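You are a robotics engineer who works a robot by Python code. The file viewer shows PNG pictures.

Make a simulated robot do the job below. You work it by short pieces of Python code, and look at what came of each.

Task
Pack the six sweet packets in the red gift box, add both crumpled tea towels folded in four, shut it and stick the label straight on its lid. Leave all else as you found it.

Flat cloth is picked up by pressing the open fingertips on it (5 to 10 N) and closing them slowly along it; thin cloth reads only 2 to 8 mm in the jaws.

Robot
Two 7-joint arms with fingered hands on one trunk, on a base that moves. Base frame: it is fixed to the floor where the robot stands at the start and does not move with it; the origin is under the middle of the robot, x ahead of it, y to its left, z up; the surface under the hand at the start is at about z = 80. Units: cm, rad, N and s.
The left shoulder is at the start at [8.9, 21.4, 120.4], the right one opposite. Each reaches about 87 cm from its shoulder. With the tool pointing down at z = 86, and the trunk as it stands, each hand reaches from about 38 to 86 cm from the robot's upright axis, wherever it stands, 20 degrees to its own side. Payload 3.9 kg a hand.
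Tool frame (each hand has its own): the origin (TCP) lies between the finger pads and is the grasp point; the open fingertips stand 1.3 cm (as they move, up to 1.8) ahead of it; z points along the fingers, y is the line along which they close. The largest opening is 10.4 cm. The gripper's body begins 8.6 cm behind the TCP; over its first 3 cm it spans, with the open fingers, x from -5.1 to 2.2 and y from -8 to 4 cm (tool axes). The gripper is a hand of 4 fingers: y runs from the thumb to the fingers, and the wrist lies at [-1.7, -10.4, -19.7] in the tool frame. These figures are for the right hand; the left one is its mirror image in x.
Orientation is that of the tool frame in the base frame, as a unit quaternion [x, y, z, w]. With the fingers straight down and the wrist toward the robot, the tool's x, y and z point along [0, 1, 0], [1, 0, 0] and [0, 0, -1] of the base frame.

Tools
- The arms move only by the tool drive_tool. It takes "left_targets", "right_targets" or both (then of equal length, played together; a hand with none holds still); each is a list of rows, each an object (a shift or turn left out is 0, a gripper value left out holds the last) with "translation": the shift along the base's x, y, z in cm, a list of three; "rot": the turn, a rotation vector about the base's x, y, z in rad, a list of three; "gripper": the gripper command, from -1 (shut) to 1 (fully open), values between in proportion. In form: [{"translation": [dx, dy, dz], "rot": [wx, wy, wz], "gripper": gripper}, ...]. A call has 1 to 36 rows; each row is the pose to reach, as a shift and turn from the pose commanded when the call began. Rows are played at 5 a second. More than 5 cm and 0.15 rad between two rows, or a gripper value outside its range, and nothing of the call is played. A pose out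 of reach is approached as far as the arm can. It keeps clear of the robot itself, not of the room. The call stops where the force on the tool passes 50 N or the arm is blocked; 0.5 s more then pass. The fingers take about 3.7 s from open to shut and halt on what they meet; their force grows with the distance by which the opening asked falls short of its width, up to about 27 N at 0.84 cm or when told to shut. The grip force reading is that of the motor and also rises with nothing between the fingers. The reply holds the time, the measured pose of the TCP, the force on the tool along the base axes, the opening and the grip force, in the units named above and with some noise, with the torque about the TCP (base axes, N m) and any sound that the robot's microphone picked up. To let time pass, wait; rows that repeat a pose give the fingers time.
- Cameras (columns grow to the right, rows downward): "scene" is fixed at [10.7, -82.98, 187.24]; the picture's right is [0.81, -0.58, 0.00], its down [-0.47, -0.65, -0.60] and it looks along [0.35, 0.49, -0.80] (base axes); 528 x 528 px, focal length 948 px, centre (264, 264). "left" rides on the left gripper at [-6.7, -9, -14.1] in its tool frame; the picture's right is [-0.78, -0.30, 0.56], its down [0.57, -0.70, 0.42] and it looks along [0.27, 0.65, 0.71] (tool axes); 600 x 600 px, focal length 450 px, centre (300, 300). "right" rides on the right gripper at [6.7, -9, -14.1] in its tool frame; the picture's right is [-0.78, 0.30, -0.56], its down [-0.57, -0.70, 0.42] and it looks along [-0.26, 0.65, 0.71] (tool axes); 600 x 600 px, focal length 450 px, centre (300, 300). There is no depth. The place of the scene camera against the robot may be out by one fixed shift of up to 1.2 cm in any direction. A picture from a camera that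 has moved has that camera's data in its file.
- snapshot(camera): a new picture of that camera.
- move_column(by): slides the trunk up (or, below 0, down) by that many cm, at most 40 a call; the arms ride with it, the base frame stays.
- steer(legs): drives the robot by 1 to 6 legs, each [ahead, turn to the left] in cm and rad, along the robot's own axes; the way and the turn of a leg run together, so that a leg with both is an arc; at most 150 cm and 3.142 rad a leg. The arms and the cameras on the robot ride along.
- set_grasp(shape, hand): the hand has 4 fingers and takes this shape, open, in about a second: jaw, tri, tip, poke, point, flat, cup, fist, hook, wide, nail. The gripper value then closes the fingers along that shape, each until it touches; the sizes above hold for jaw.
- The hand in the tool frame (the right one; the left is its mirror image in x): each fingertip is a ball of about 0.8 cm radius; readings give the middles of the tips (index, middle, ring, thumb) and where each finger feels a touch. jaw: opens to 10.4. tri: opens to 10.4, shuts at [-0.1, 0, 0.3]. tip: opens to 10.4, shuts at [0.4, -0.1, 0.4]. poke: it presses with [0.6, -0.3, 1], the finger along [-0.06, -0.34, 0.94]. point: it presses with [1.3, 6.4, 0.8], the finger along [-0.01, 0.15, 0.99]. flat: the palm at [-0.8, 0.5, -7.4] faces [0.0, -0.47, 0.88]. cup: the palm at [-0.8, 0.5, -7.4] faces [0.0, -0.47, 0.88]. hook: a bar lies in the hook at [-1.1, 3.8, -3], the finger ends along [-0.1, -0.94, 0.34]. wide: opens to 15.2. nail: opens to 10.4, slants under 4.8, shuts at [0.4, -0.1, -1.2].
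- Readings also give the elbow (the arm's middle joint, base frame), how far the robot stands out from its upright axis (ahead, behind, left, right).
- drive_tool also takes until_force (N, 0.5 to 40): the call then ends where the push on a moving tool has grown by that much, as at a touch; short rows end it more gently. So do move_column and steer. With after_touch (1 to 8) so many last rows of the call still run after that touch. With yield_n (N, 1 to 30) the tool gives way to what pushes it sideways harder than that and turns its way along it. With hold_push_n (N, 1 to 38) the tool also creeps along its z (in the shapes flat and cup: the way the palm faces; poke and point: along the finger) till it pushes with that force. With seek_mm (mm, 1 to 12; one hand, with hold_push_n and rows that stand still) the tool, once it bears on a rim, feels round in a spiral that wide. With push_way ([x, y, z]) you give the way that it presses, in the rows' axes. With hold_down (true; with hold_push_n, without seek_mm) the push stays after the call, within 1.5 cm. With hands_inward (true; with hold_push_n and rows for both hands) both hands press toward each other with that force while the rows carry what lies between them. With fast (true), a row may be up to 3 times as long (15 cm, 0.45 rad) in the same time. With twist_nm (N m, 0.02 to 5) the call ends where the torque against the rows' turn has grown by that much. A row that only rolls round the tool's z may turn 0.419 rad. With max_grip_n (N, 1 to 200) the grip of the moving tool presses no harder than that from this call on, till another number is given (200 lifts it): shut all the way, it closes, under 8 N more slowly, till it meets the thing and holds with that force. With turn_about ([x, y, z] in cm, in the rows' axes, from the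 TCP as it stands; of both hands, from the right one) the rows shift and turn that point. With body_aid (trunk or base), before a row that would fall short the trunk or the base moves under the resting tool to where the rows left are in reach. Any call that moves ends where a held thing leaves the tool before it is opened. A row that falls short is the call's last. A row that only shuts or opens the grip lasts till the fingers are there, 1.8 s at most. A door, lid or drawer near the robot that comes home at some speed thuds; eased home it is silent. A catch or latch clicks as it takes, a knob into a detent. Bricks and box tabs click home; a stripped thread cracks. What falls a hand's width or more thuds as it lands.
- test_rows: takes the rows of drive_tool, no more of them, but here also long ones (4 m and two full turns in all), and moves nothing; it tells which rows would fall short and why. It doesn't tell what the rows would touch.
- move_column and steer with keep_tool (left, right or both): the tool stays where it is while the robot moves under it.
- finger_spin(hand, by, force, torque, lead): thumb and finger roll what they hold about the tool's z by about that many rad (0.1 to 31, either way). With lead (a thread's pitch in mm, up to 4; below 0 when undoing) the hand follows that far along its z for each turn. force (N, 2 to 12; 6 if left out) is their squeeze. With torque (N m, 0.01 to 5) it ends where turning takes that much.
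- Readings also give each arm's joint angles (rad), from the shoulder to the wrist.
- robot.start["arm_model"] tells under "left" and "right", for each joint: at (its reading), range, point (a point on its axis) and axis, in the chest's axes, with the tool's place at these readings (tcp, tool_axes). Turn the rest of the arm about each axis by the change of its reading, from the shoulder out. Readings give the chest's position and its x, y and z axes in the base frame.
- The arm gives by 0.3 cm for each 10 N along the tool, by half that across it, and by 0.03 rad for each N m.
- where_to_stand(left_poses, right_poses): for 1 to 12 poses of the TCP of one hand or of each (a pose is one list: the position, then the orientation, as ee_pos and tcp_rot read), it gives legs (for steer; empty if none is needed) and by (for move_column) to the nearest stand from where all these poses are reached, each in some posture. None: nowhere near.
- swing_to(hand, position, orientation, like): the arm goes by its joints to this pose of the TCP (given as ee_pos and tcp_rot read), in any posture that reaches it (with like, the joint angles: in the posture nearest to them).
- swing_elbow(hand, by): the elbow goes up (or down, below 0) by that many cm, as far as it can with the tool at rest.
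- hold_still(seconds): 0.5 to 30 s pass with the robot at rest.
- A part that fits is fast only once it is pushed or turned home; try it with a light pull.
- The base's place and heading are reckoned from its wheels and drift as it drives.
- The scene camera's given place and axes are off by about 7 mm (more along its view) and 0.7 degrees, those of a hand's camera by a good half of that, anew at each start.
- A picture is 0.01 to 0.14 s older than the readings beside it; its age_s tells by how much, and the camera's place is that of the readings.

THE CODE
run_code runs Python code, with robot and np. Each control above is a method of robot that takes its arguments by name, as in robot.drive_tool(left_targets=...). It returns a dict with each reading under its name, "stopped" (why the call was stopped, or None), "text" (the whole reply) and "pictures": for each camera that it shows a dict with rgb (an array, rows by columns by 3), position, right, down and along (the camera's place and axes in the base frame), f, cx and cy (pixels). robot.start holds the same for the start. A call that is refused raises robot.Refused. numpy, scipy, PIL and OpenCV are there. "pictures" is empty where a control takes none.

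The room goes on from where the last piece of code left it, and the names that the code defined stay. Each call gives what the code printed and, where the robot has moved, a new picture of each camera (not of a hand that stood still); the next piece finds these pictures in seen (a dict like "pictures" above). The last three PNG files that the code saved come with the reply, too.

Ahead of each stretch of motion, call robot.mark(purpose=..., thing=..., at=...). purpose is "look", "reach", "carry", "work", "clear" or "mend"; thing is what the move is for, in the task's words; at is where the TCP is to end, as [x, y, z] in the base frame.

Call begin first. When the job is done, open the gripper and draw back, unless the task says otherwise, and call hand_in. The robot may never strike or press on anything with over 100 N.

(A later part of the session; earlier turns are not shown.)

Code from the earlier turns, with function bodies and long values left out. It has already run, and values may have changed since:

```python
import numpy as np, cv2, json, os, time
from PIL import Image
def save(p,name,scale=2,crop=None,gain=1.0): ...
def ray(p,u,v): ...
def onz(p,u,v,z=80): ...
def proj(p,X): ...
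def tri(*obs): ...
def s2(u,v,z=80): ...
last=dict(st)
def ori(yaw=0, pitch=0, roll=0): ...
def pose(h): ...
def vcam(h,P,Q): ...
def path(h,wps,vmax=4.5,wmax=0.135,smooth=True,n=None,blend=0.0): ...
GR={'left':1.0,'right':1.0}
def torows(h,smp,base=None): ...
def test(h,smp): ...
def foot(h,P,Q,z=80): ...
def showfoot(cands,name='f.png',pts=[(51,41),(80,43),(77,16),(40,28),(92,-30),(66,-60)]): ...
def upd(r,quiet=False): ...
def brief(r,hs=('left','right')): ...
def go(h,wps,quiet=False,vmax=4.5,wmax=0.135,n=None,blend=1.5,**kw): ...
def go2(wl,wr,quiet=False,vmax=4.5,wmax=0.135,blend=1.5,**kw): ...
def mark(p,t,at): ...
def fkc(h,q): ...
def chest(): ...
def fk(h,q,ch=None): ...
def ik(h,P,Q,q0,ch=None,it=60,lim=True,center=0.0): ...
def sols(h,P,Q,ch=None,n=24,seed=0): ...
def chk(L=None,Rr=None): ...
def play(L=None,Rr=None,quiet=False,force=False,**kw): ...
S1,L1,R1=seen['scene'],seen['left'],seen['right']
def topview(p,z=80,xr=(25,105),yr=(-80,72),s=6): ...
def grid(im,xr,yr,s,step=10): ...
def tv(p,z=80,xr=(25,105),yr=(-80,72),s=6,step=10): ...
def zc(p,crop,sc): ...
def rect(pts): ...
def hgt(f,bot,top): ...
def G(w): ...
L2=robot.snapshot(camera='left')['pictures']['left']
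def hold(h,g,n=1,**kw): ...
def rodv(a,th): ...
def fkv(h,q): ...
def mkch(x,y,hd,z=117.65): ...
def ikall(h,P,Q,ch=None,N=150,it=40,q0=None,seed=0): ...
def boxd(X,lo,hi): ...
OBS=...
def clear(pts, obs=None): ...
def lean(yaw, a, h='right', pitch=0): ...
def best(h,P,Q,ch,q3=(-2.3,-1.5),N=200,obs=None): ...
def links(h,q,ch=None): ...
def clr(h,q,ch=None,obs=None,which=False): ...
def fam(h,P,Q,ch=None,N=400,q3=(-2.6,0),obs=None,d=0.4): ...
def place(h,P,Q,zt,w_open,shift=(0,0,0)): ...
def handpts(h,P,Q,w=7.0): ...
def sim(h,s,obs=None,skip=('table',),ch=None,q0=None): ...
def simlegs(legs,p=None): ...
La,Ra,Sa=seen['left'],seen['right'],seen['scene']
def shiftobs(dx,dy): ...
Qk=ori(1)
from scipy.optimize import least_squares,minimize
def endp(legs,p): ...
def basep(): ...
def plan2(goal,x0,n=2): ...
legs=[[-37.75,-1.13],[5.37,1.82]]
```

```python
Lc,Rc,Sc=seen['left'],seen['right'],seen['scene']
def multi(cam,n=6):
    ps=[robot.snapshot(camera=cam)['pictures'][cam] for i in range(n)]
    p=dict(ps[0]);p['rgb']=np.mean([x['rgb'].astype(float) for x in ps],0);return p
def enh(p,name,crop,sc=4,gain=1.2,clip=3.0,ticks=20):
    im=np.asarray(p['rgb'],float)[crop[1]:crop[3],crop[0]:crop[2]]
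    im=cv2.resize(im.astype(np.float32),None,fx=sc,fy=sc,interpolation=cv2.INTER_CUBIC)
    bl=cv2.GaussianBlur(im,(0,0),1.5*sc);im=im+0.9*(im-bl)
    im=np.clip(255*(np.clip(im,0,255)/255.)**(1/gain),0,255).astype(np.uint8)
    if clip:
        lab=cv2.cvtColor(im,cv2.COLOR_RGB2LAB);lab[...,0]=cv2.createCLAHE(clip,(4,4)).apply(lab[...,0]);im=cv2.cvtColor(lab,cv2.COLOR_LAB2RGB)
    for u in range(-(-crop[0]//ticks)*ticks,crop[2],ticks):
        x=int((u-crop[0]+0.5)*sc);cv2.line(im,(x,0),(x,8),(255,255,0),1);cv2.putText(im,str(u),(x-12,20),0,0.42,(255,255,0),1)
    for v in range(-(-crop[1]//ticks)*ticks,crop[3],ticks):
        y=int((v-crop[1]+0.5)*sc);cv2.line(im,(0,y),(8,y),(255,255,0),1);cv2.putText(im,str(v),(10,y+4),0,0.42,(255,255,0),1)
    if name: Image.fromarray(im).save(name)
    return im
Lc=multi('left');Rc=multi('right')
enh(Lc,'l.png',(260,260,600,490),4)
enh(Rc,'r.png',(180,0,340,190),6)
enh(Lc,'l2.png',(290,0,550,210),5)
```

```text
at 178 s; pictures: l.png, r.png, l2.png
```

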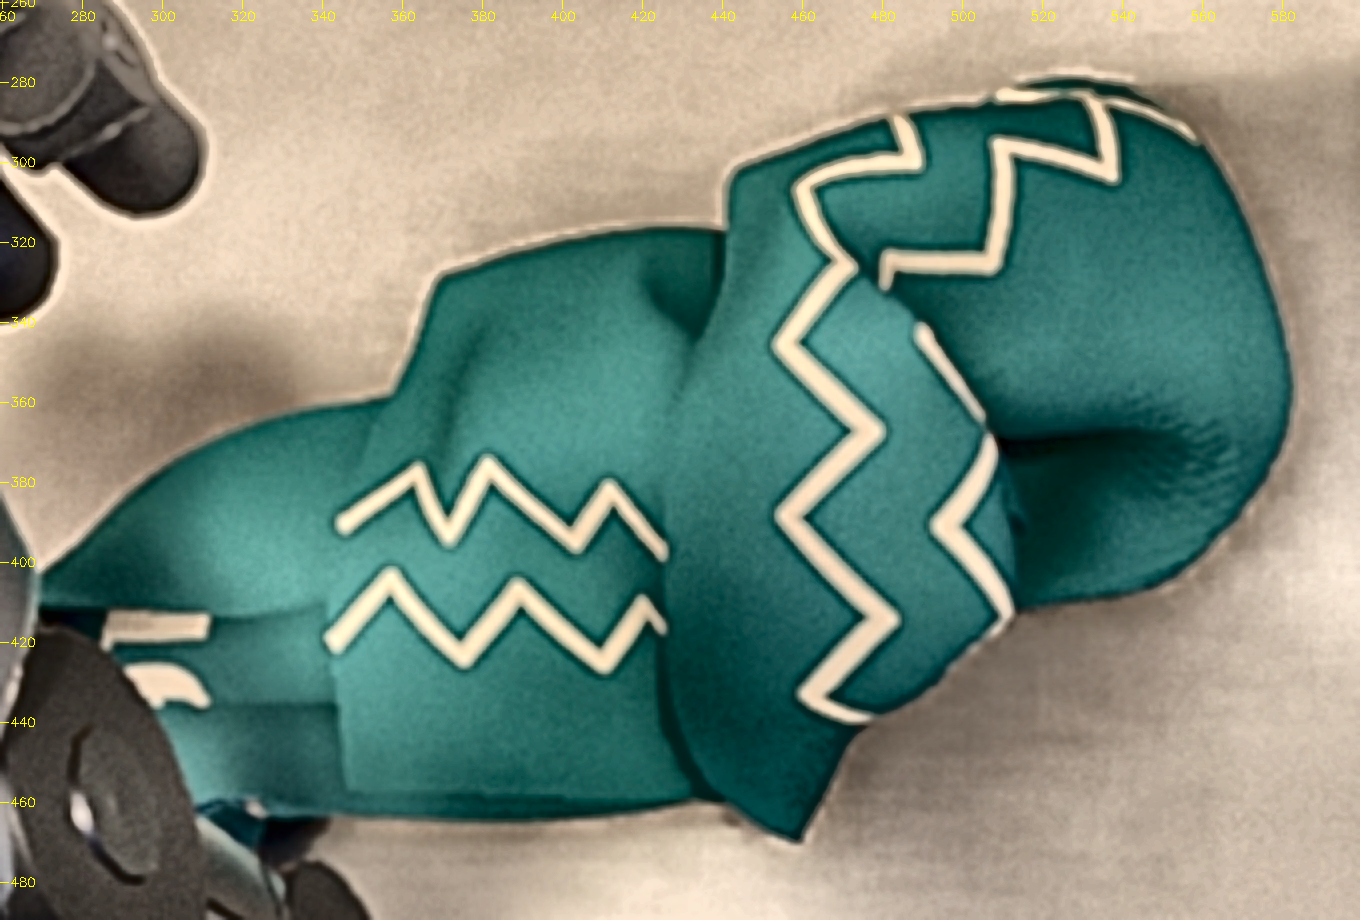

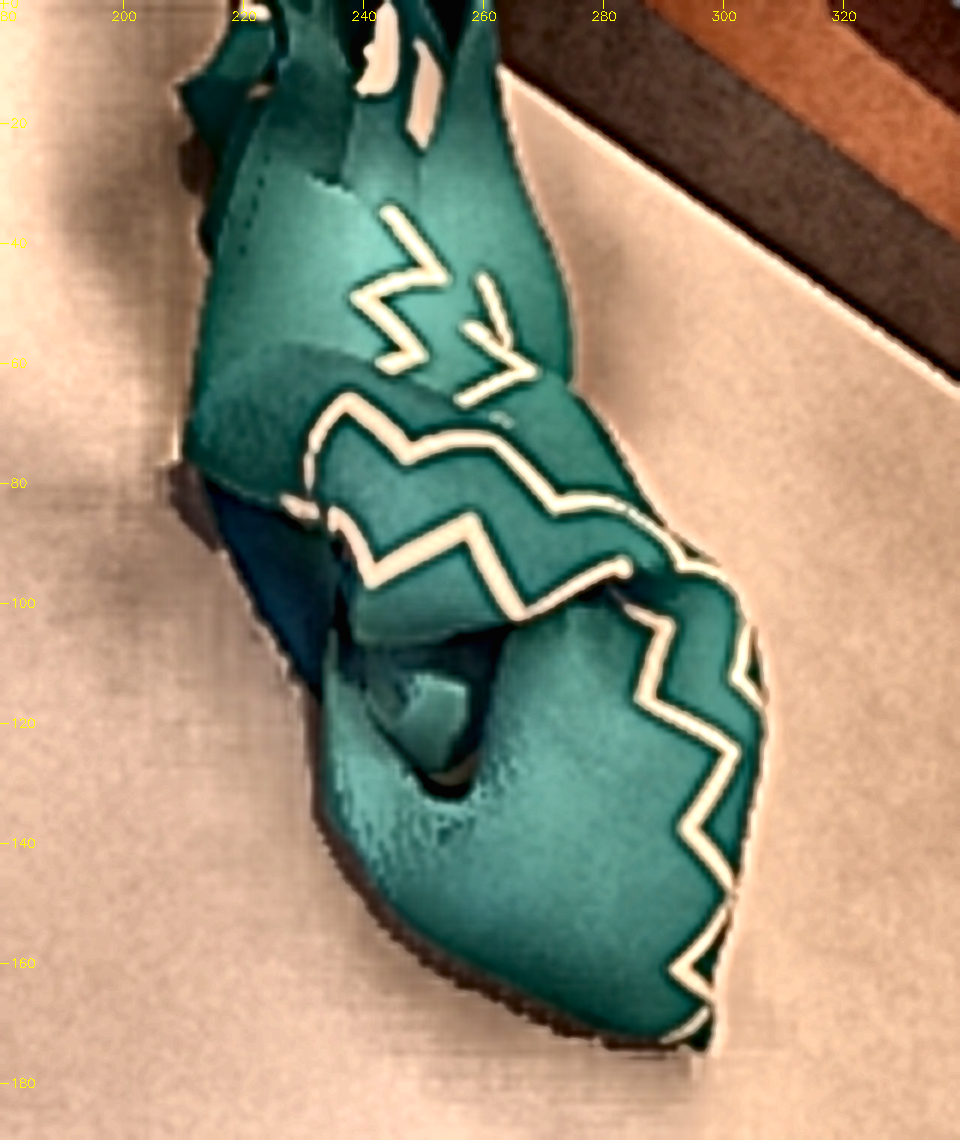

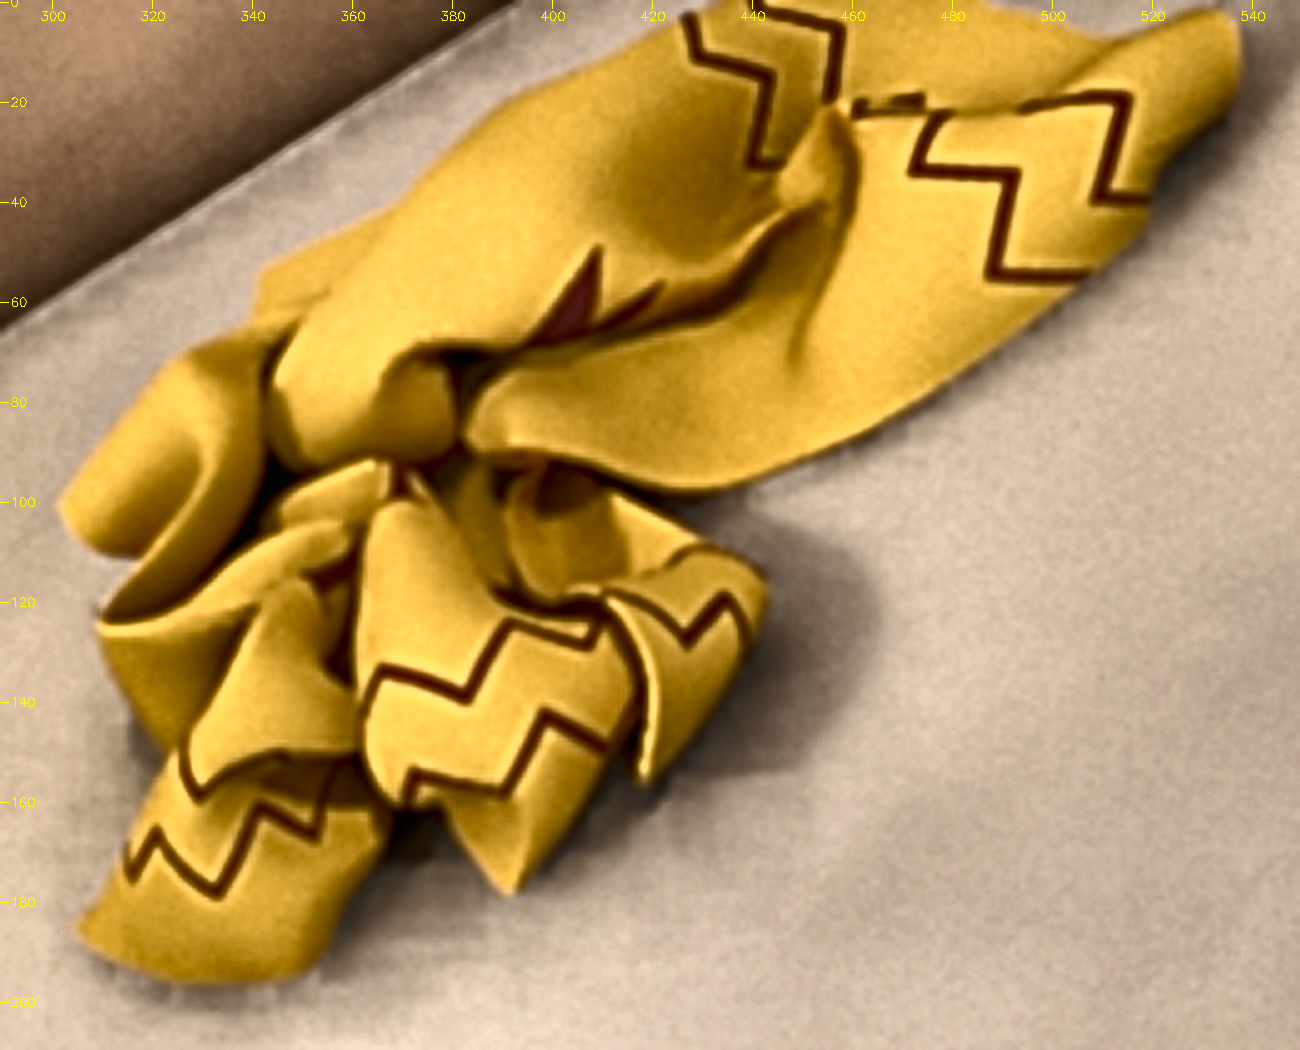

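```python
for nm,a,b in [('A tip',(459,469),(210,76)),('oz0',(476,439),(230,83)),('oz1',(461,434),(237,66)),('oz2',(481,414),(247,76)),('oz3',(456,389),(261,72)),('oz4',(478,367),(272,84)),('iz1',(511,412),(242,97)),('iz2',(495,391),(257,86)),('iz3',(506,370),(266,102)),('iz4',(489,341),(283,94)),
  ('hem',(426,430),(228,57)),('Bz0',(342,420),(244,34)),('Bz1',(357,403),(253,46)),('Bz2',(375,424),(239,49)),('Bz3',(389,406),(250,59)),('B',(346,457),(224,28)),('iz5',(508,325),(286,116)),('iz6',(510,296),(302,125)),('iz7',(537,303),(293,138))]:
    print(nm,tri((Lc,*a),(Rc,*b)))
print('table',onz(Lc,262,85,80),onz(Lc,223,595,80),onz(Lc,390,2,80),onz(Rc,55,0,80),onz(Rc,2,310,80),onz(Rc,456,146,80),onz(Rc,265,10,80))
print('holder',onz(Rc,314,315,86.7),onz(Rc,341,297,86.7))
```

```text
A tip (array([39.42, 46.39, 80.61]), [0.05, 0.05])
oz0 (array([40.84, 44.71, 82.27]), [0.09, 0.09])
oz1 (array([40.66, 45.09, 84.11]), [0.02, 0.02])
oz2 (array([41.53, 43.72, 84.62]), [0.04, 0.04])
oz3 (array([42.93, 44.8 , 85.15]), [0.08, 0.08])
oz4 (array([43.89, 43.3 , 85.6 ]), [0.07, 0.07])
iz1 (array([41.85, 42.39, 83.17]), [0.05, 0.05])
iz2 (array([42.59, 42.75, 84.89]), [0.1, 0.1])
iz3 (array([43.98, 42.07, 84.3 ]), [0.03, 0.03])
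iz4 (array([45.14, 42.46, 85.85]), [0.15, 0.15])
hem (array([40.9 , 47.68, 82.79]), [0.52, 0.52])
Bz0 (array([42.69, 53.85, 82.42]), [0.07, 0.07])
Bz1 (array([43.77, 52.55, 82.56]), [0.05, 0.05])
Bz2 (array([42.3 , 51.48, 81.95]), [0.06, 0.06])
Bz3 (array([43.34, 50.14, 82.46]), [0.0, 0.0])
B (array([40.39, 53.9 , 81.67]), [0.06, 0.06])
iz5 (array([46.51, 41.51, 84.48]), [0.16, 0.16])
iz6 (array([48.26, 41.03, 84.84]), [0.09, 0.09])
iz7 (array([47.87, 39.8 , 83.8 ]), [0.17, 0.17])
table [94.81 69.04 80.  ] [31.11 65.51 80.  ] [96.09 48.45 80.  ] [24.81 45.59 80.  ] [26.45 16.41 80.  ] [93.19 67.43 80.  ] [47.63 66.26 80.  ]
holder [45.94 17.92 86.7 ] [49.15 20.29 86.7 ]
at 178 s; pictures: none, as the robot has not moved
```

```python
OBS.clear();OBS.update({'lid':((56,-50,80),(57.5,-18.5,115)),'flaps':((56,-56,88),(57.5,-12,106)),'wall':((95.5,-200,0),(120,200,300)),'table':((24,-74,70),(98,67,80)),'box':((35.5,-49.5,80),(57.5,-18.5,87.9)),'holder':((49,9.5,80),(64.8,23.2,87))})
mark('reach','teal tea towel',(40.1,45.9,82.3))
r=upd(robot.set_grasp(shape='tip',hand='left'),True);GR['left']=1.0
Qa=ori(25)
r=go('left',[((40,46.2,91),Qa,G(4)),((40.1,46.0,87),Qa,G(2.8)),((40.1,46.0,86.5),Qa,G(2.8))],vmax=1.6,blend=0.5)
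print(last['left_fingertips'])
r=go('left',[((40.1,46.0,82.4),Qa)],vmax=0.8,until_force=4)
enh(robot.snapshot(camera='right')['pictures']['right'],'r.png',(160,0,360,190),5,clip=0)
```

```text
t=180.9 stopped=None
  L p=[40.13, 46.0, 86.51] F=[0.4, -0.1, -0.1] w=3.1 gf=3.0
  extra: {"left joints allow a turn about the tool's z of": [4.363, -0.873]}
[[-0.71, 1.87, 0.27], [1.1, -0.34, -4.61], [3.1, -0.74, -5.47], [-0.03, -2.37, 0.17]]
t=183.3 stopped=None
  L p=[40.09, 46.04, 82.42] F=[0.1, -0.1, 0.5] w=2.78 gf=0.0
  extra: {"left joints allow a turn about the tool's z of": [4.363, -0.873]}
at 183 s; pictures: scene, left, r.png
```

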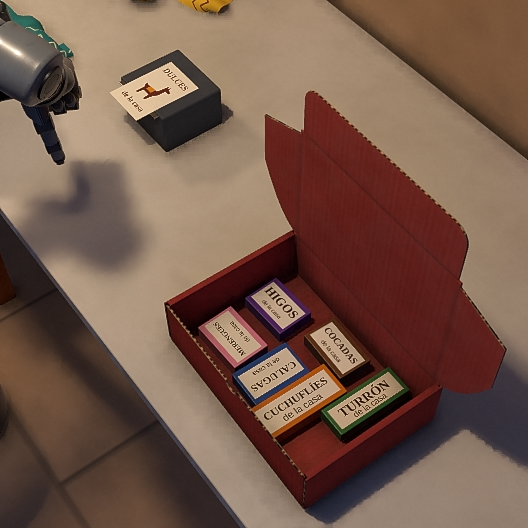

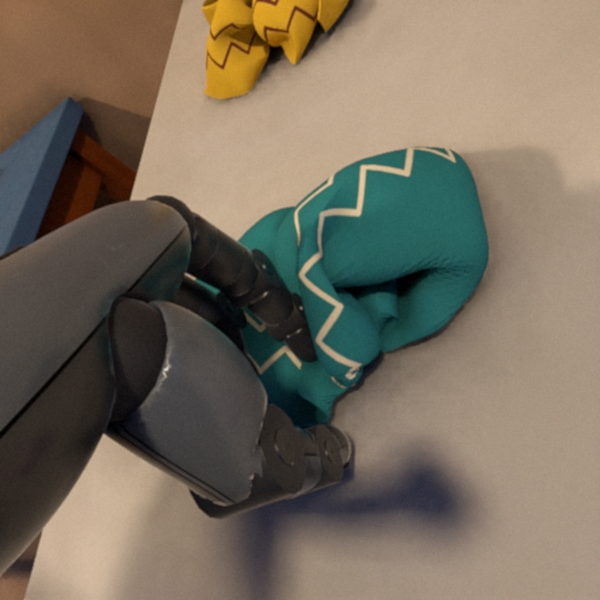

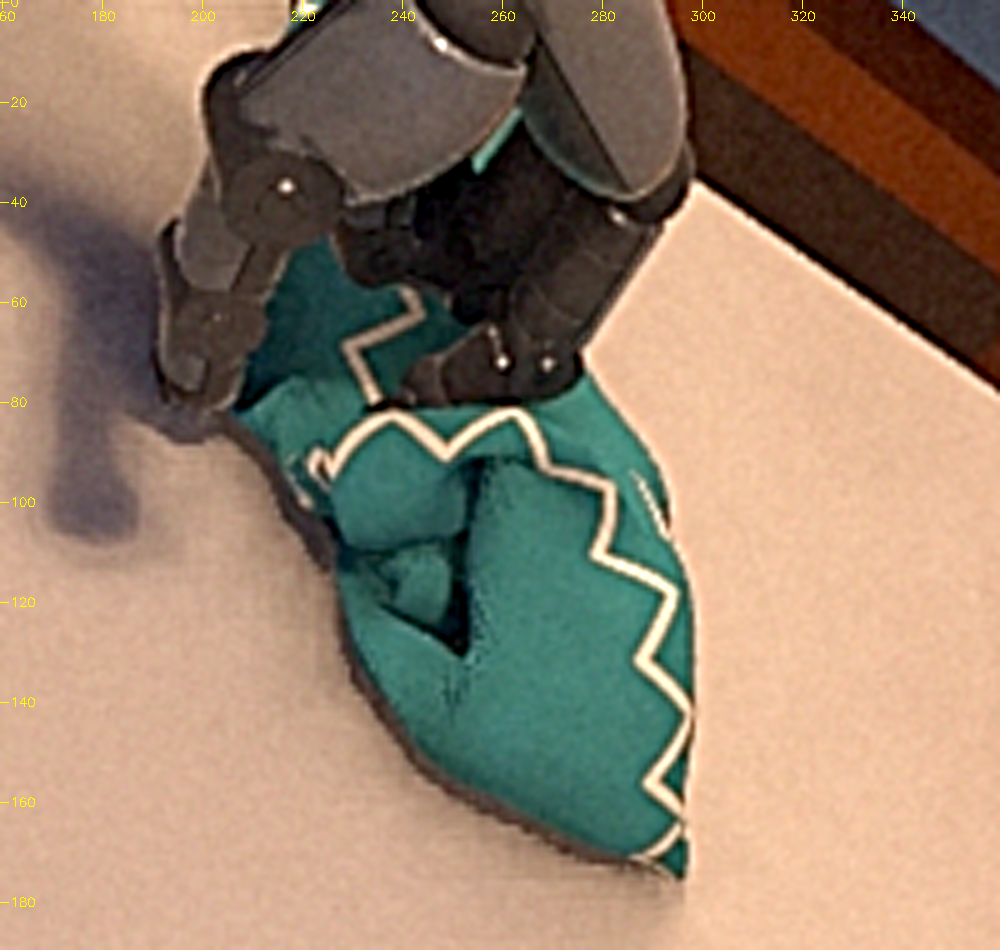

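```python
P,Q=pose('left')
s=[(P+[0,0,-0.35],Q,G(2.8)),(P+[0,0,-0.65],Q,G(2.4)),(P+[0,0,-0.65],Q,G(1.8)),(P+[0,0,-0.65],Q,G(1.2)),(P+[0,0,-0.65],Q,G(0.6)),(P+[0,0,-0.65],Q,-1),(P+[0,0,-0.65],Q,-1),(P+[0,0,-0.65],Q,-1)]
r=play(L=s,max_grip_n=200)
print(last.get('left_touch'),last['left_fingertips'])
mark('work','teal tea towel',(43,42,100))
r=go('left',[((40.1,46,85),Qa),((42,44,96),Qa)],vmax=2.5)
enh(robot.snapshot(camera='right')['pictures']['right'],'r.png',(120,0,420,200),4,clip=0)
```

```text
t=186.0 stopped=None
  L p=[40.09, 46.05, 81.77] F=[0.4, -0.4, 0.0] w=0.58 gf=26.9
  extra: {'left_mean force': [0.33, -0.25, 0.27], 'right_mean force': [-0.4, 0.27, 0.16], "left joints allow a turn about the tool's z of": [4.538, -0.873]}
[None, [1.09, 4.77, 0.22], None, None] [[-0.6, -0.47, -0.37], [1.1, -0.23, -5.71], [3.05, -0.46, -6.36], [0.37, 0.47, -0.31]]
t=187.0 stopped=stopped in row 4 (left hand): the held thing left the tool; the commanded pose is now the measured one
  L p=[40.61, 45.41, 87.95] F=[0.2, 0.0, -0.2] w=0.0 gf=6.3
  extra: {"left joints allow a turn about the tool's z of": [1.745, -0.873], 'stopped in row 4 (left hand)': 'the held thing left the tool; the commanded pose is now the measured one'}
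at 187 s; pictures: scene, left, r.png
```

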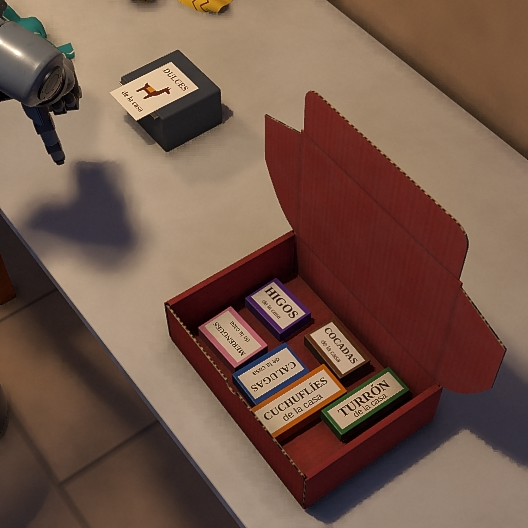

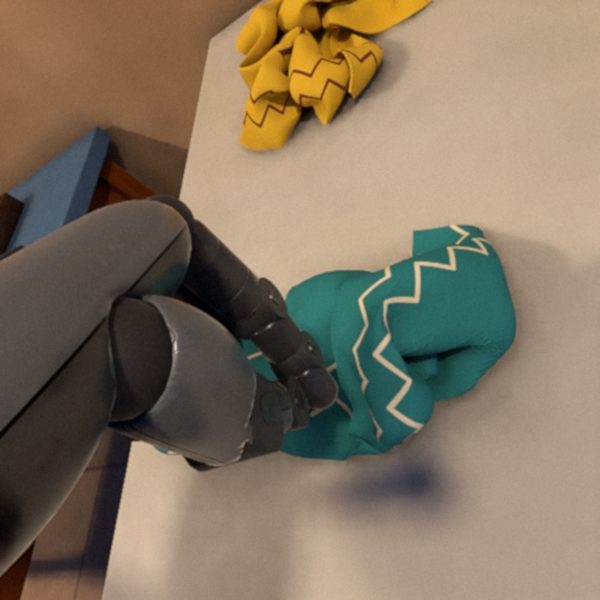

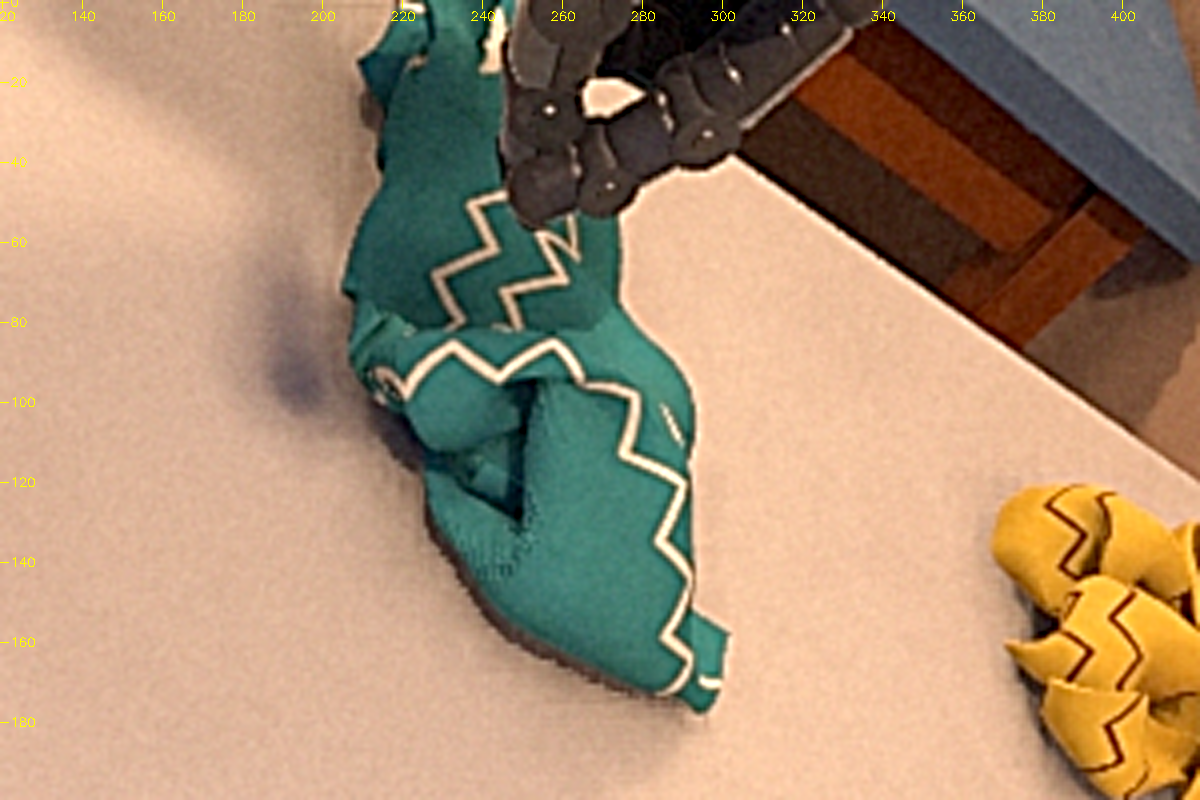

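```python
Lc=multi('left',4);Rc=multi('right',4)
enh(Lc,'l.png',(260,200,540,480),4.5)
enh(Rc,'r.png',(180,0,340,190),6)
```

```text
at 187 s; pictures: l.png, r.png
```

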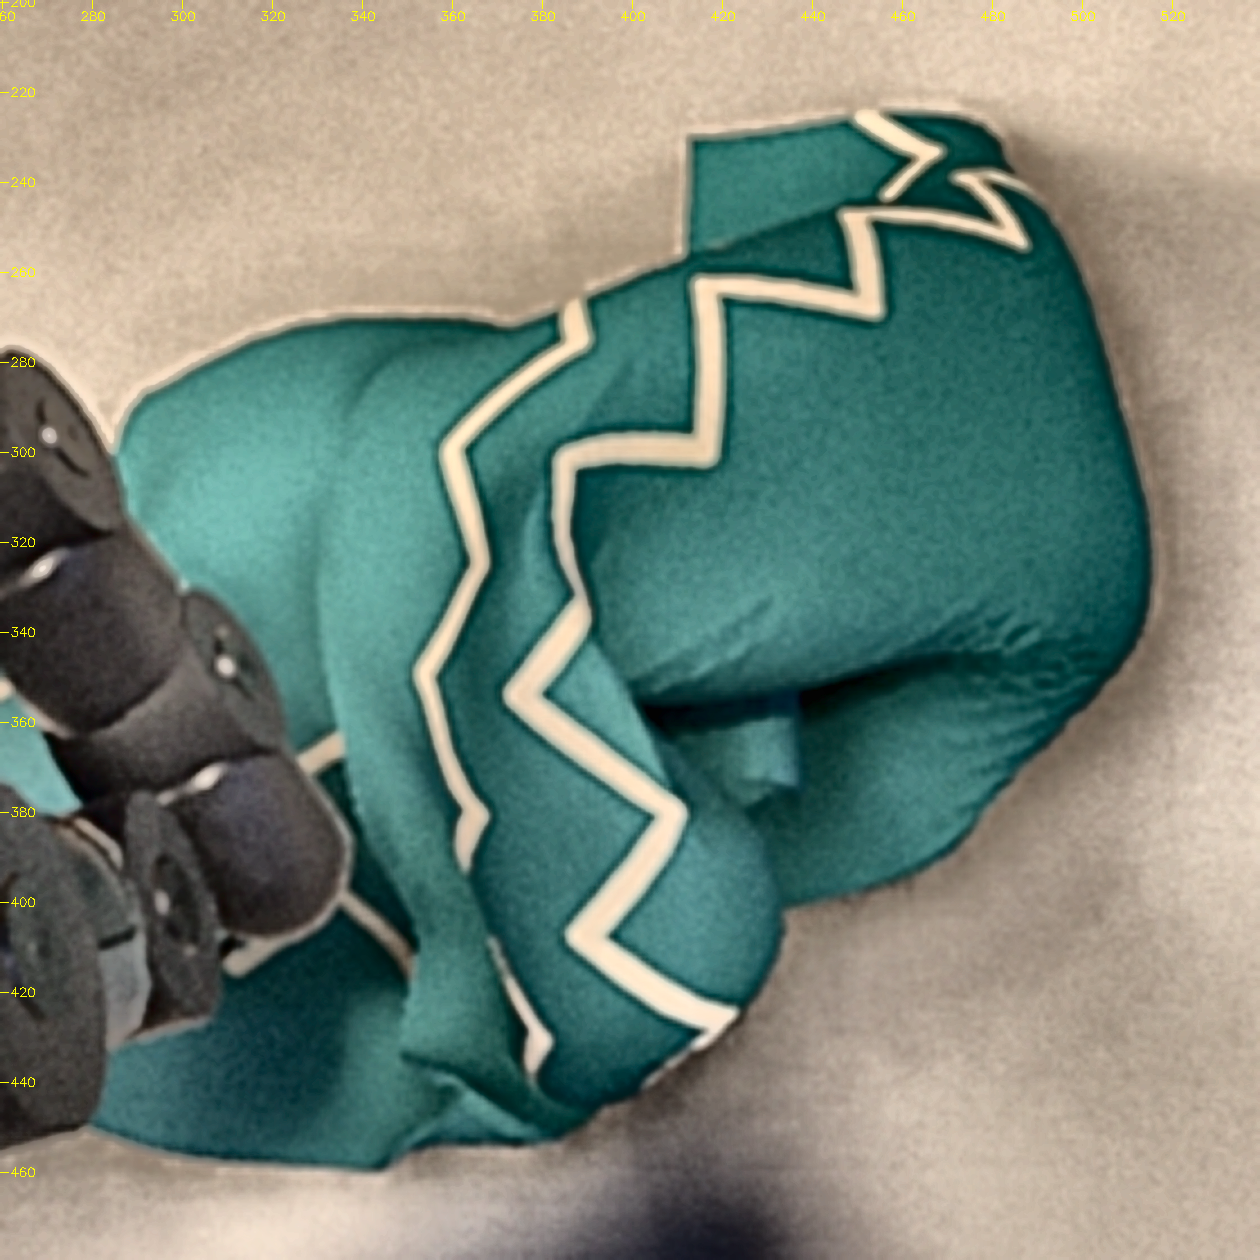

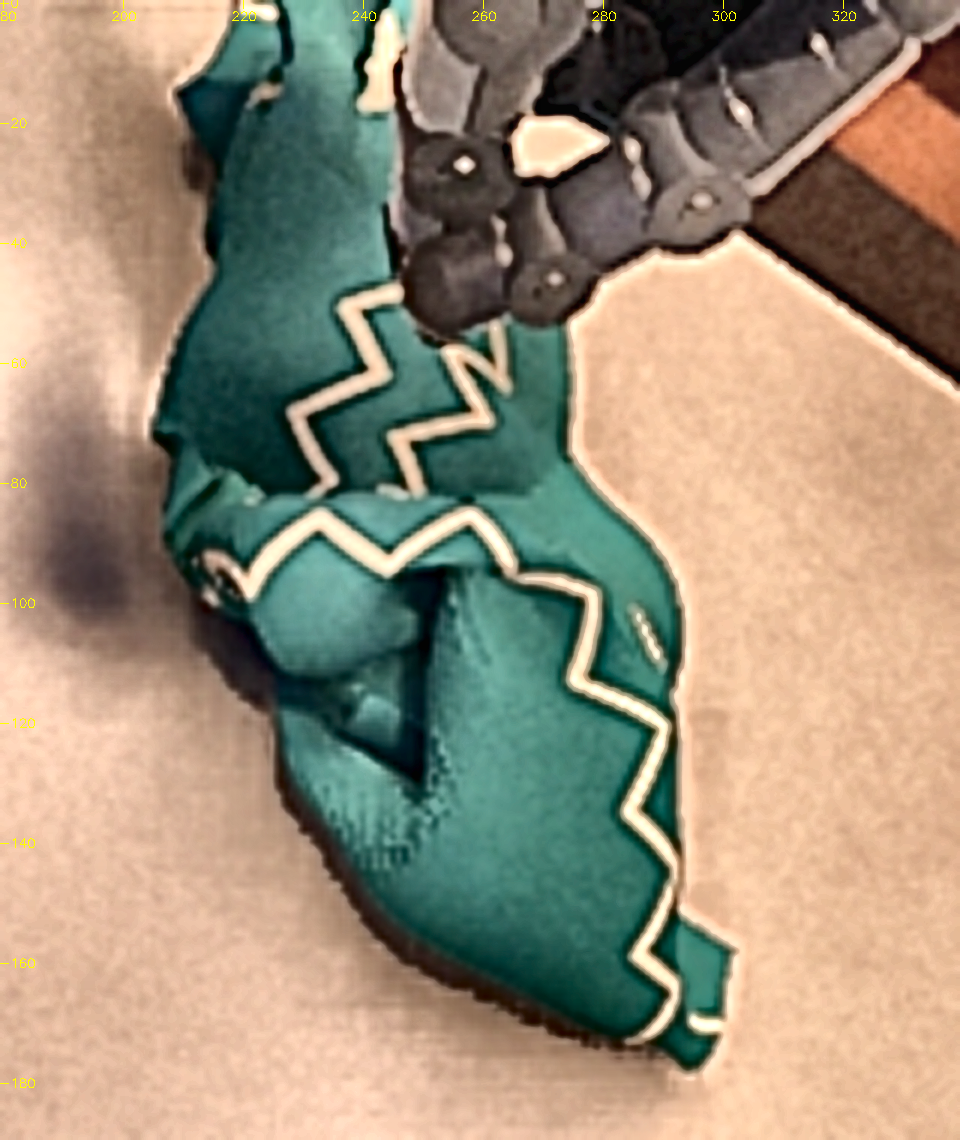

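```python
for nm,a,b in [('D',(413,229),(302,158)),('Dz',(452,225),(299,171)),('Dfold',(480,229),(295,178)),('iz1',(422,427),(220,98)),('iz2',(389,408),(233,85)),('iz3',(409,380),(244,95)),('iz4',(374,354),(257,85)),('iz6',(384,302),(278,98)),('iz7',(417,301),(275,113)),('iz8',(416,263),(290,120)),('iz9',(453,268),(284,135)),('iz10',(449,247),(292,145)),('iz11',(486,253),(286,159)),
   ('Atip',(349,434),(214,76)),('Aedge',(384,453),(207,88)),('oz',(380,432),(218,94)),('low',(345,459),(205,72)),('Bz',(311,415),(228,68))]:
    print(nm,tri((Lc,*a),(Rc,*b)))
print(onz(Lc,413,256,80.4),onz(Lc,413,229,80.4))
```

```text
D (array([53.  , 43.18, 79.46]), [0.24, 0.24])
Dz (array([52.33, 40.77, 79.5 ]), [0.25, 0.25])
Dfold (array([51.49, 39.25, 79.56]), [0.19, 0.19])
iz1 (array([40.3 , 42.79, 81.49]), [0.04, 0.04])
iz2 (array([40.95, 43.78, 82.9 ]), [0.01, 0.01])
iz3 (array([41.96, 42.56, 83.39]), [0.03, 0.03])
iz4 (array([43.02, 43.81, 84.31]), [0.09, 0.09])
iz6 (array([45.26, 42.99, 84.84]), [0.1, 0.1])
iz7 (array([45.42, 41.71, 84.  ]), [0.09, 0.09])
iz8 (array([47.16, 41.48, 84.37]), [0.15, 0.15])
iz9 (array([46.99, 40.05, 83.42]), [0.14, 0.14])
iz10 (array([48.75, 40.32, 82.6 ]), [0.18, 0.18])
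iz11 (array([48.41, 38.78, 81.78]), [0.14, 0.14])
Atip (array([40.42, 47.4 , 80.14]), [0.2, 0.2])
Aedge (array([39.61, 45.49, 79.79]), [0.01, 0.01])
oz (array([40.85, 45.7 , 79.67]), [0.15, 0.15])
low (array([39.37, 47.82, 79.74]), [0.04, 0.04])
Bz (array([41.8 , 49.72, 80.37]), [0.0, 0.0])
[50.6  43.01 80.4 ] [52.55 42.88 80.4 ]
at 187 s; pictures: none, as the robot has not moved
```

```python
mark('mend','teal tea towel',(51.7,42.2,81.2))
r=upd(robot.set_grasp(shape='tri',hand='left'),True);GR['left']=1.0
r=upd(robot.set_grasp(shape='tri',hand='right'),True);GR['right']=1.0
Qd=ori(85)
wl=[((40,54,94),ori(10),G(6)),((42,66,96),ori(-25),G(4))]
wr=[((43,24,95),ori(72),G(5)),((51.5,41,89),Qd,G(3))]
n=max(len(path('left',wl)),len(path('right',wr)))
sl=path('left',wl,n=n,blend=1.5);sr=path('right',wr,n=n,blend=1.5);sim('left',sl);sim('right',sr)
r=play(sl,sr)
print(last['right_fingertips'])
Lc=multi('left',3);Rc=multi('right',3)
Image.fromarray(np.hstack([tv(Lc,79.6,(42,58),(34,50),40,1),tv(Rc,79.6,(42,58),(34,50),40,1)])).save('t.png')
```

```text
sim: n=10 ikfail=0 arm 20.1 (table4 row 0) hand 23.4 (holder row 0) qend=[ 1.45  1.67 -1.72  2.45  0.94 -0.67  0.93]
sim: n=10 ikfail=0 arm 15.6 (holder4 row 7) hand 7.1 (holder row 5) qend=[ 0.68  0.63 -0.55  1.71  1.31 -1.37 -0.63]
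t=191.8 stopped=None
  L p=[41.97, 66.11, 96.07] F=[0.6, -0.2, -0.4] w=3.84 gf=0.1
  R p=[51.47, 41.01, 89.02] F=[-0.8, 1.1, 0.0] w=2.98 gf=0.0
  extra: {"left joints allow a turn about the tool's z of": [3.665, -2.094], "right joints allow a turn about the tool's z of": [2.443, -2.618]}
[[0.9, 2.14, 0.34], [-1.07, 2.1, 0.36], [-3.01, -0.68, -5.48], [-0.06, -2.18, 0.32]]
at 192 s; pictures: scene, right, left, t.png
```

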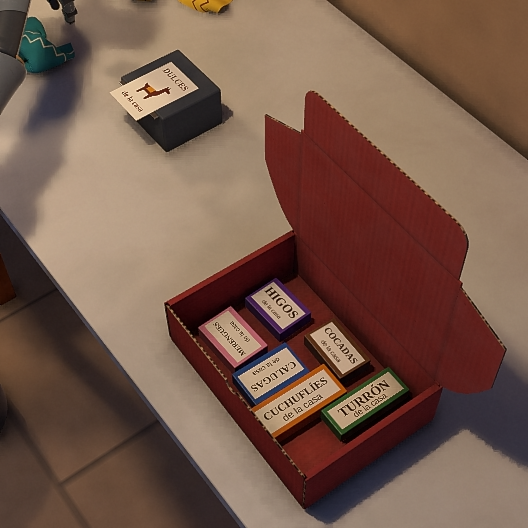

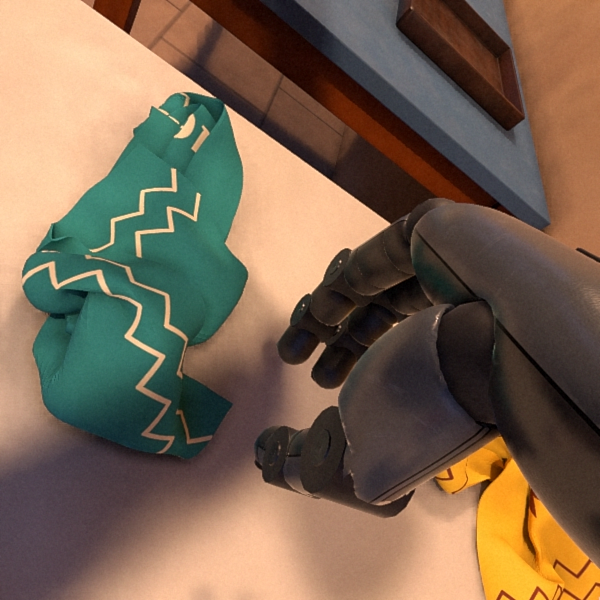

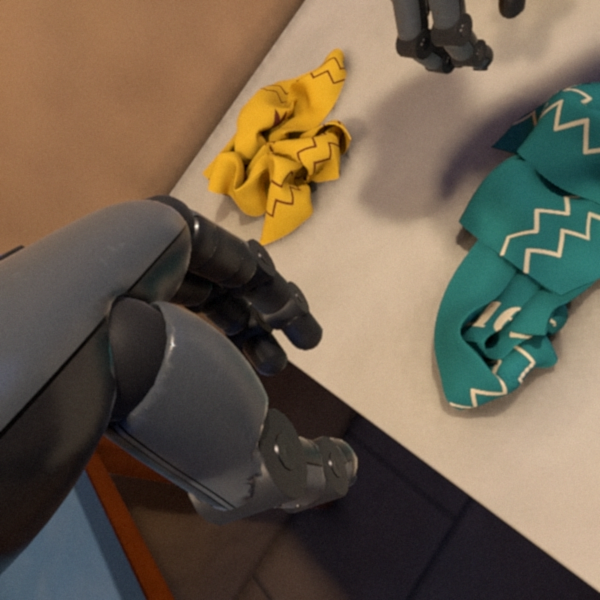

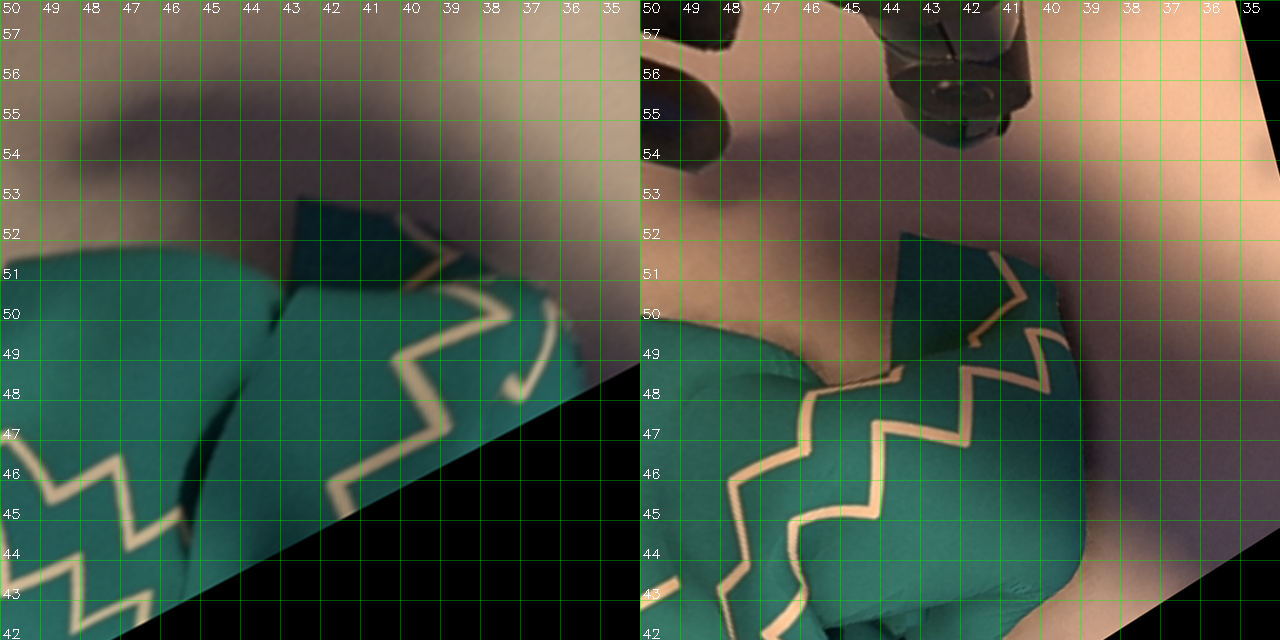

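```python
def touch(h,xy,Q,zlo=80.3,f=3.5,v=0.6):
    return go(h,[((xy[0],xy[1],zlo),Q)],vmax=v,until_force=f)
def pinch(h,w0,push=6,grip=14,n=8):
    rows=[dict(gripper=G(w0))]+[dict(gripper=G(w)) for w in np.linspace(w0,0.3,n)[1:]]+[dict(gripper=-1.0)]*2
    r=robot.drive_tool(**{h+'_targets':rows},hold_push_n=push,max_grip_n=grip);GR[h]=-1.0;upd(r,True);brief(r,[h]);print('  tips',r[h+'_fingertips']);return r
Qd=ori(83)
r=go('right',[((51.1,42.6,84.5),Qd),((51.1,42.6,82.6),Qd)],vmax=3,blend=0.5)
r=touch('right',(51.1,42.6),Qd)
r=pinch('right',3.0)
Rd=robot.snapshot(camera='right')['pictures']['right']
P,Q=pose('right')
r=go('right',[(P+[0,0,2],Q),(P+[0.5,-0.5,6],Q)],vmax=1.5)
print(last['right_fingertips'])
enh(Rd,'r0.png',(180,280,400,500),4,clip=2)
enh(robot.snapshot(camera='right')['pictures']['right'],'r.png',(180,280,400,500),4,clip=2)
```

```text
t=193.0 stopped=None
  R p=[51.07, 42.6, 82.54] F=[-0.1, 0.4, 0.4] w=3.01 gf=0.1
  extra: {"right joints allow a turn about the tool's z of": [2.618, -2.443]}
t=194.5 stopped=stopped in row 5 (right hand): the force on the tool changed by as much as was asked; the commanded pose now lies on the row's line, as far along as the tool got
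  R p=[51.19, 42.63, 81.16] F=[-0.3, 0.5, 0.8] w=3.01 gf=0.1
  extra: {"right joints allow a turn about the tool's z of": [2.793, -2.443], 'stopped in row 5 (right hand)': "the force on the tool changed by as much as was asked; the commanded pose now lies on the row's line, as far along as the tool got"}
t=198.3 stopped=None
  R p=[51.14, 42.67, 80.92] F=[0.2, 1.2, 6.4] w=0.64 gf=14.0
  extra: {'left_mean force': [0.45, -0.2, -0.07], 'right_mean force': [-0.1, 0.87, 5.11], 'right_touch': [[0.79, 0.61, 0.55], None, None, None], "right joints allow a turn about the tool's z of": [2.618, -2.443]}
  tips [[0.85, 0.86, 0.16], [-1.15, 0.57, 0.06], [-2.96, -0.35, -6.42], [0.03, -0.08, -0.14]]
t=199.3 stopped=stopped in row 4 (right hand): the held thing left the tool; the commanded pose is now the measured one
  R p=[51.42, 42.41, 84.03] F=[-0.5, 0.3, 0.3] w=0.0 gf=1.2
  extra: {"right joints allow a turn about the tool's z of": [2.618, -2.618], 'stopped in row 4 (right hand)': 'the held thing left the tool; the commanded pose is now the measured one'}
[[0.72, 0.88, 0.38], [-1.06, 0.58, 0.44], [-3.03, -0.75, -5.77], [-0.01, -0.52, 0.2]]
at 199 s; pictures: scene, right, r0.png, r.png
```

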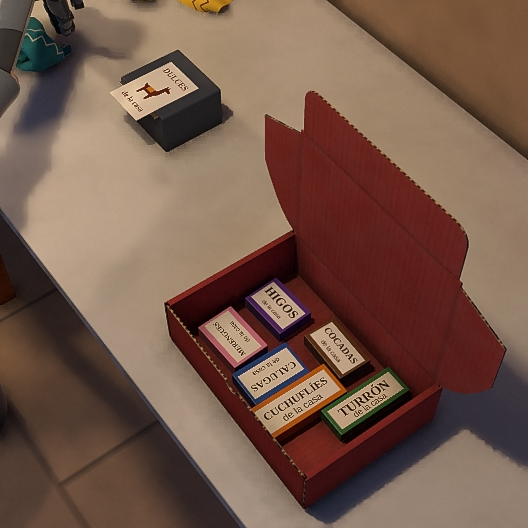

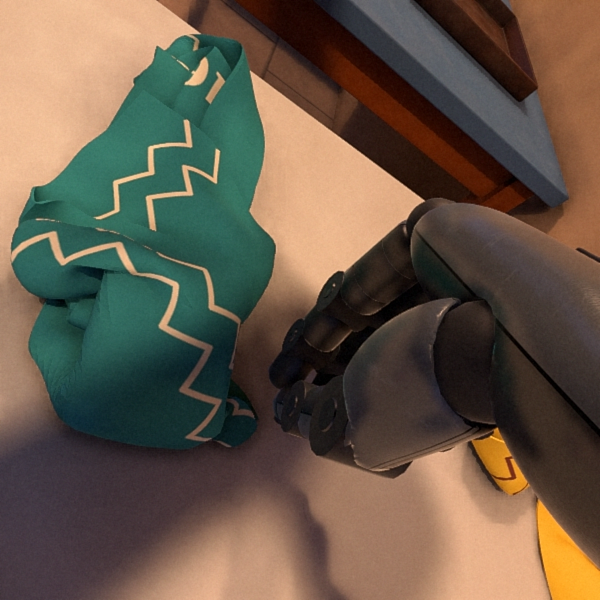

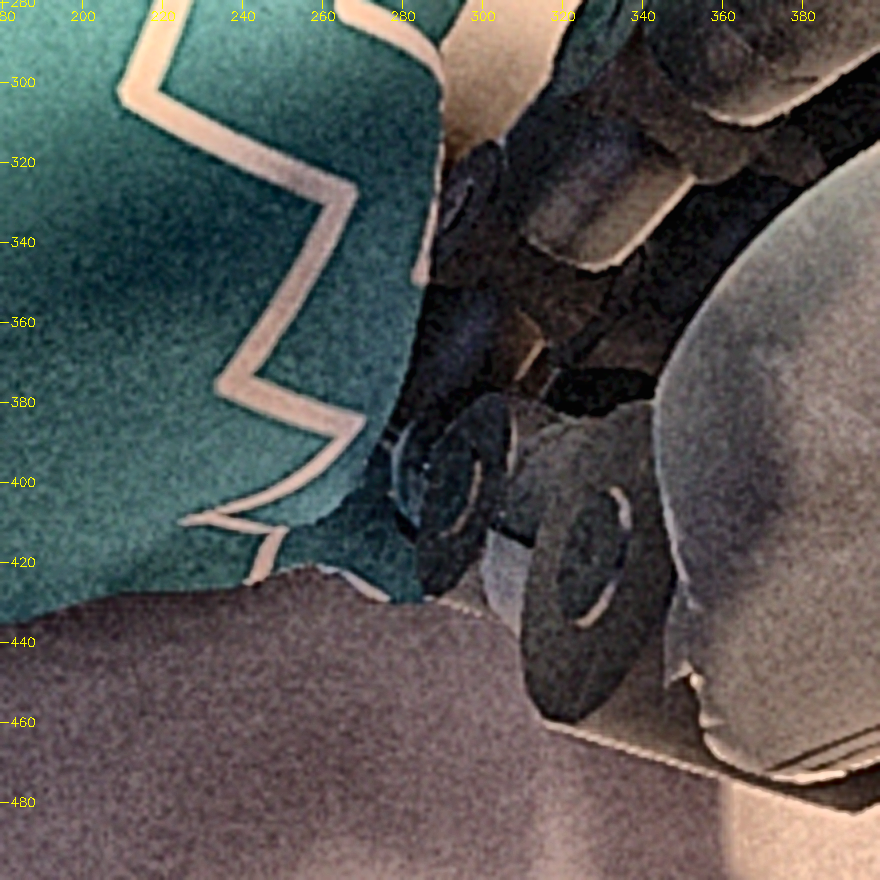

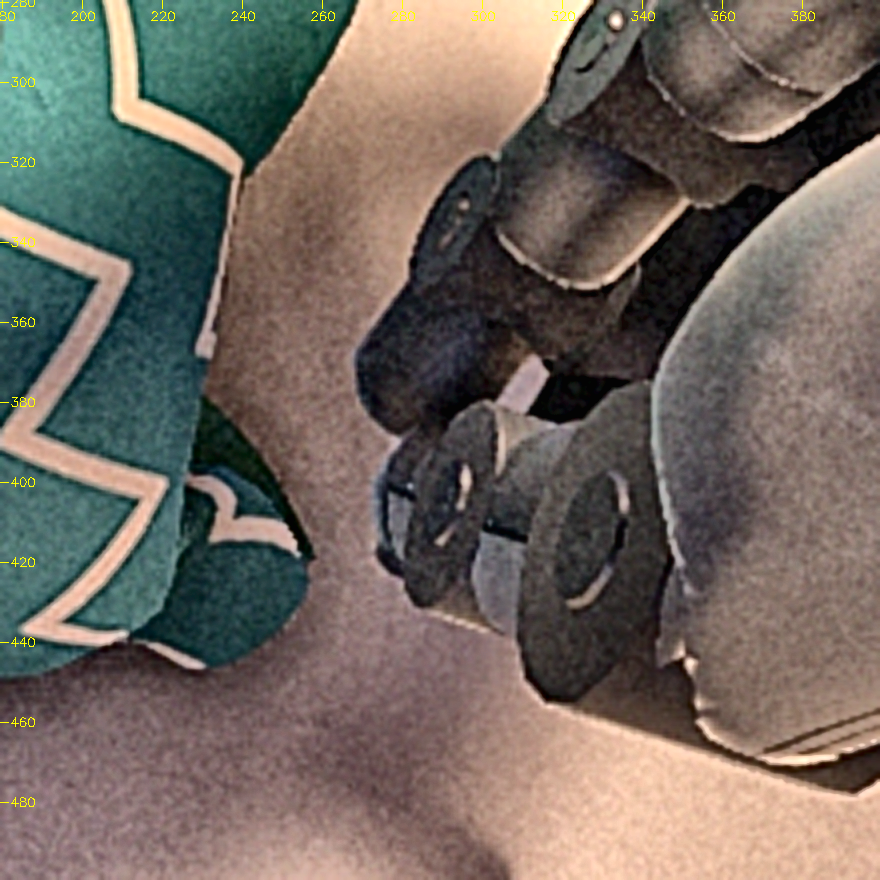

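```python
mark('mend','teal tea towel',(46.3,42.3,82.8))
Qd=ori(70)
r=go('right',[((50.5,42.3,88),ori(78),G(3)),((46.5,42.3,89.5),Qd,G(5))],vmax=2.0,blend=0.7)
Lc=multi('left',3);Rc=multi('right',3)
enh(Rc,'r.png',(60,120,360,480),3.2);enh(Lc,'l.png',(400,40,600,300),4)
```

```text
t=201.0 stopped=None
  R p=[46.46, 42.33, 89.51] F=[-0.6, 0.6, 0.4] w=4.48 gf=0.0
  extra: {"right joints allow a turn about the tool's z of": [1.92, -3.142]}
at 201 s; pictures: scene, right, r.png, l.png
```

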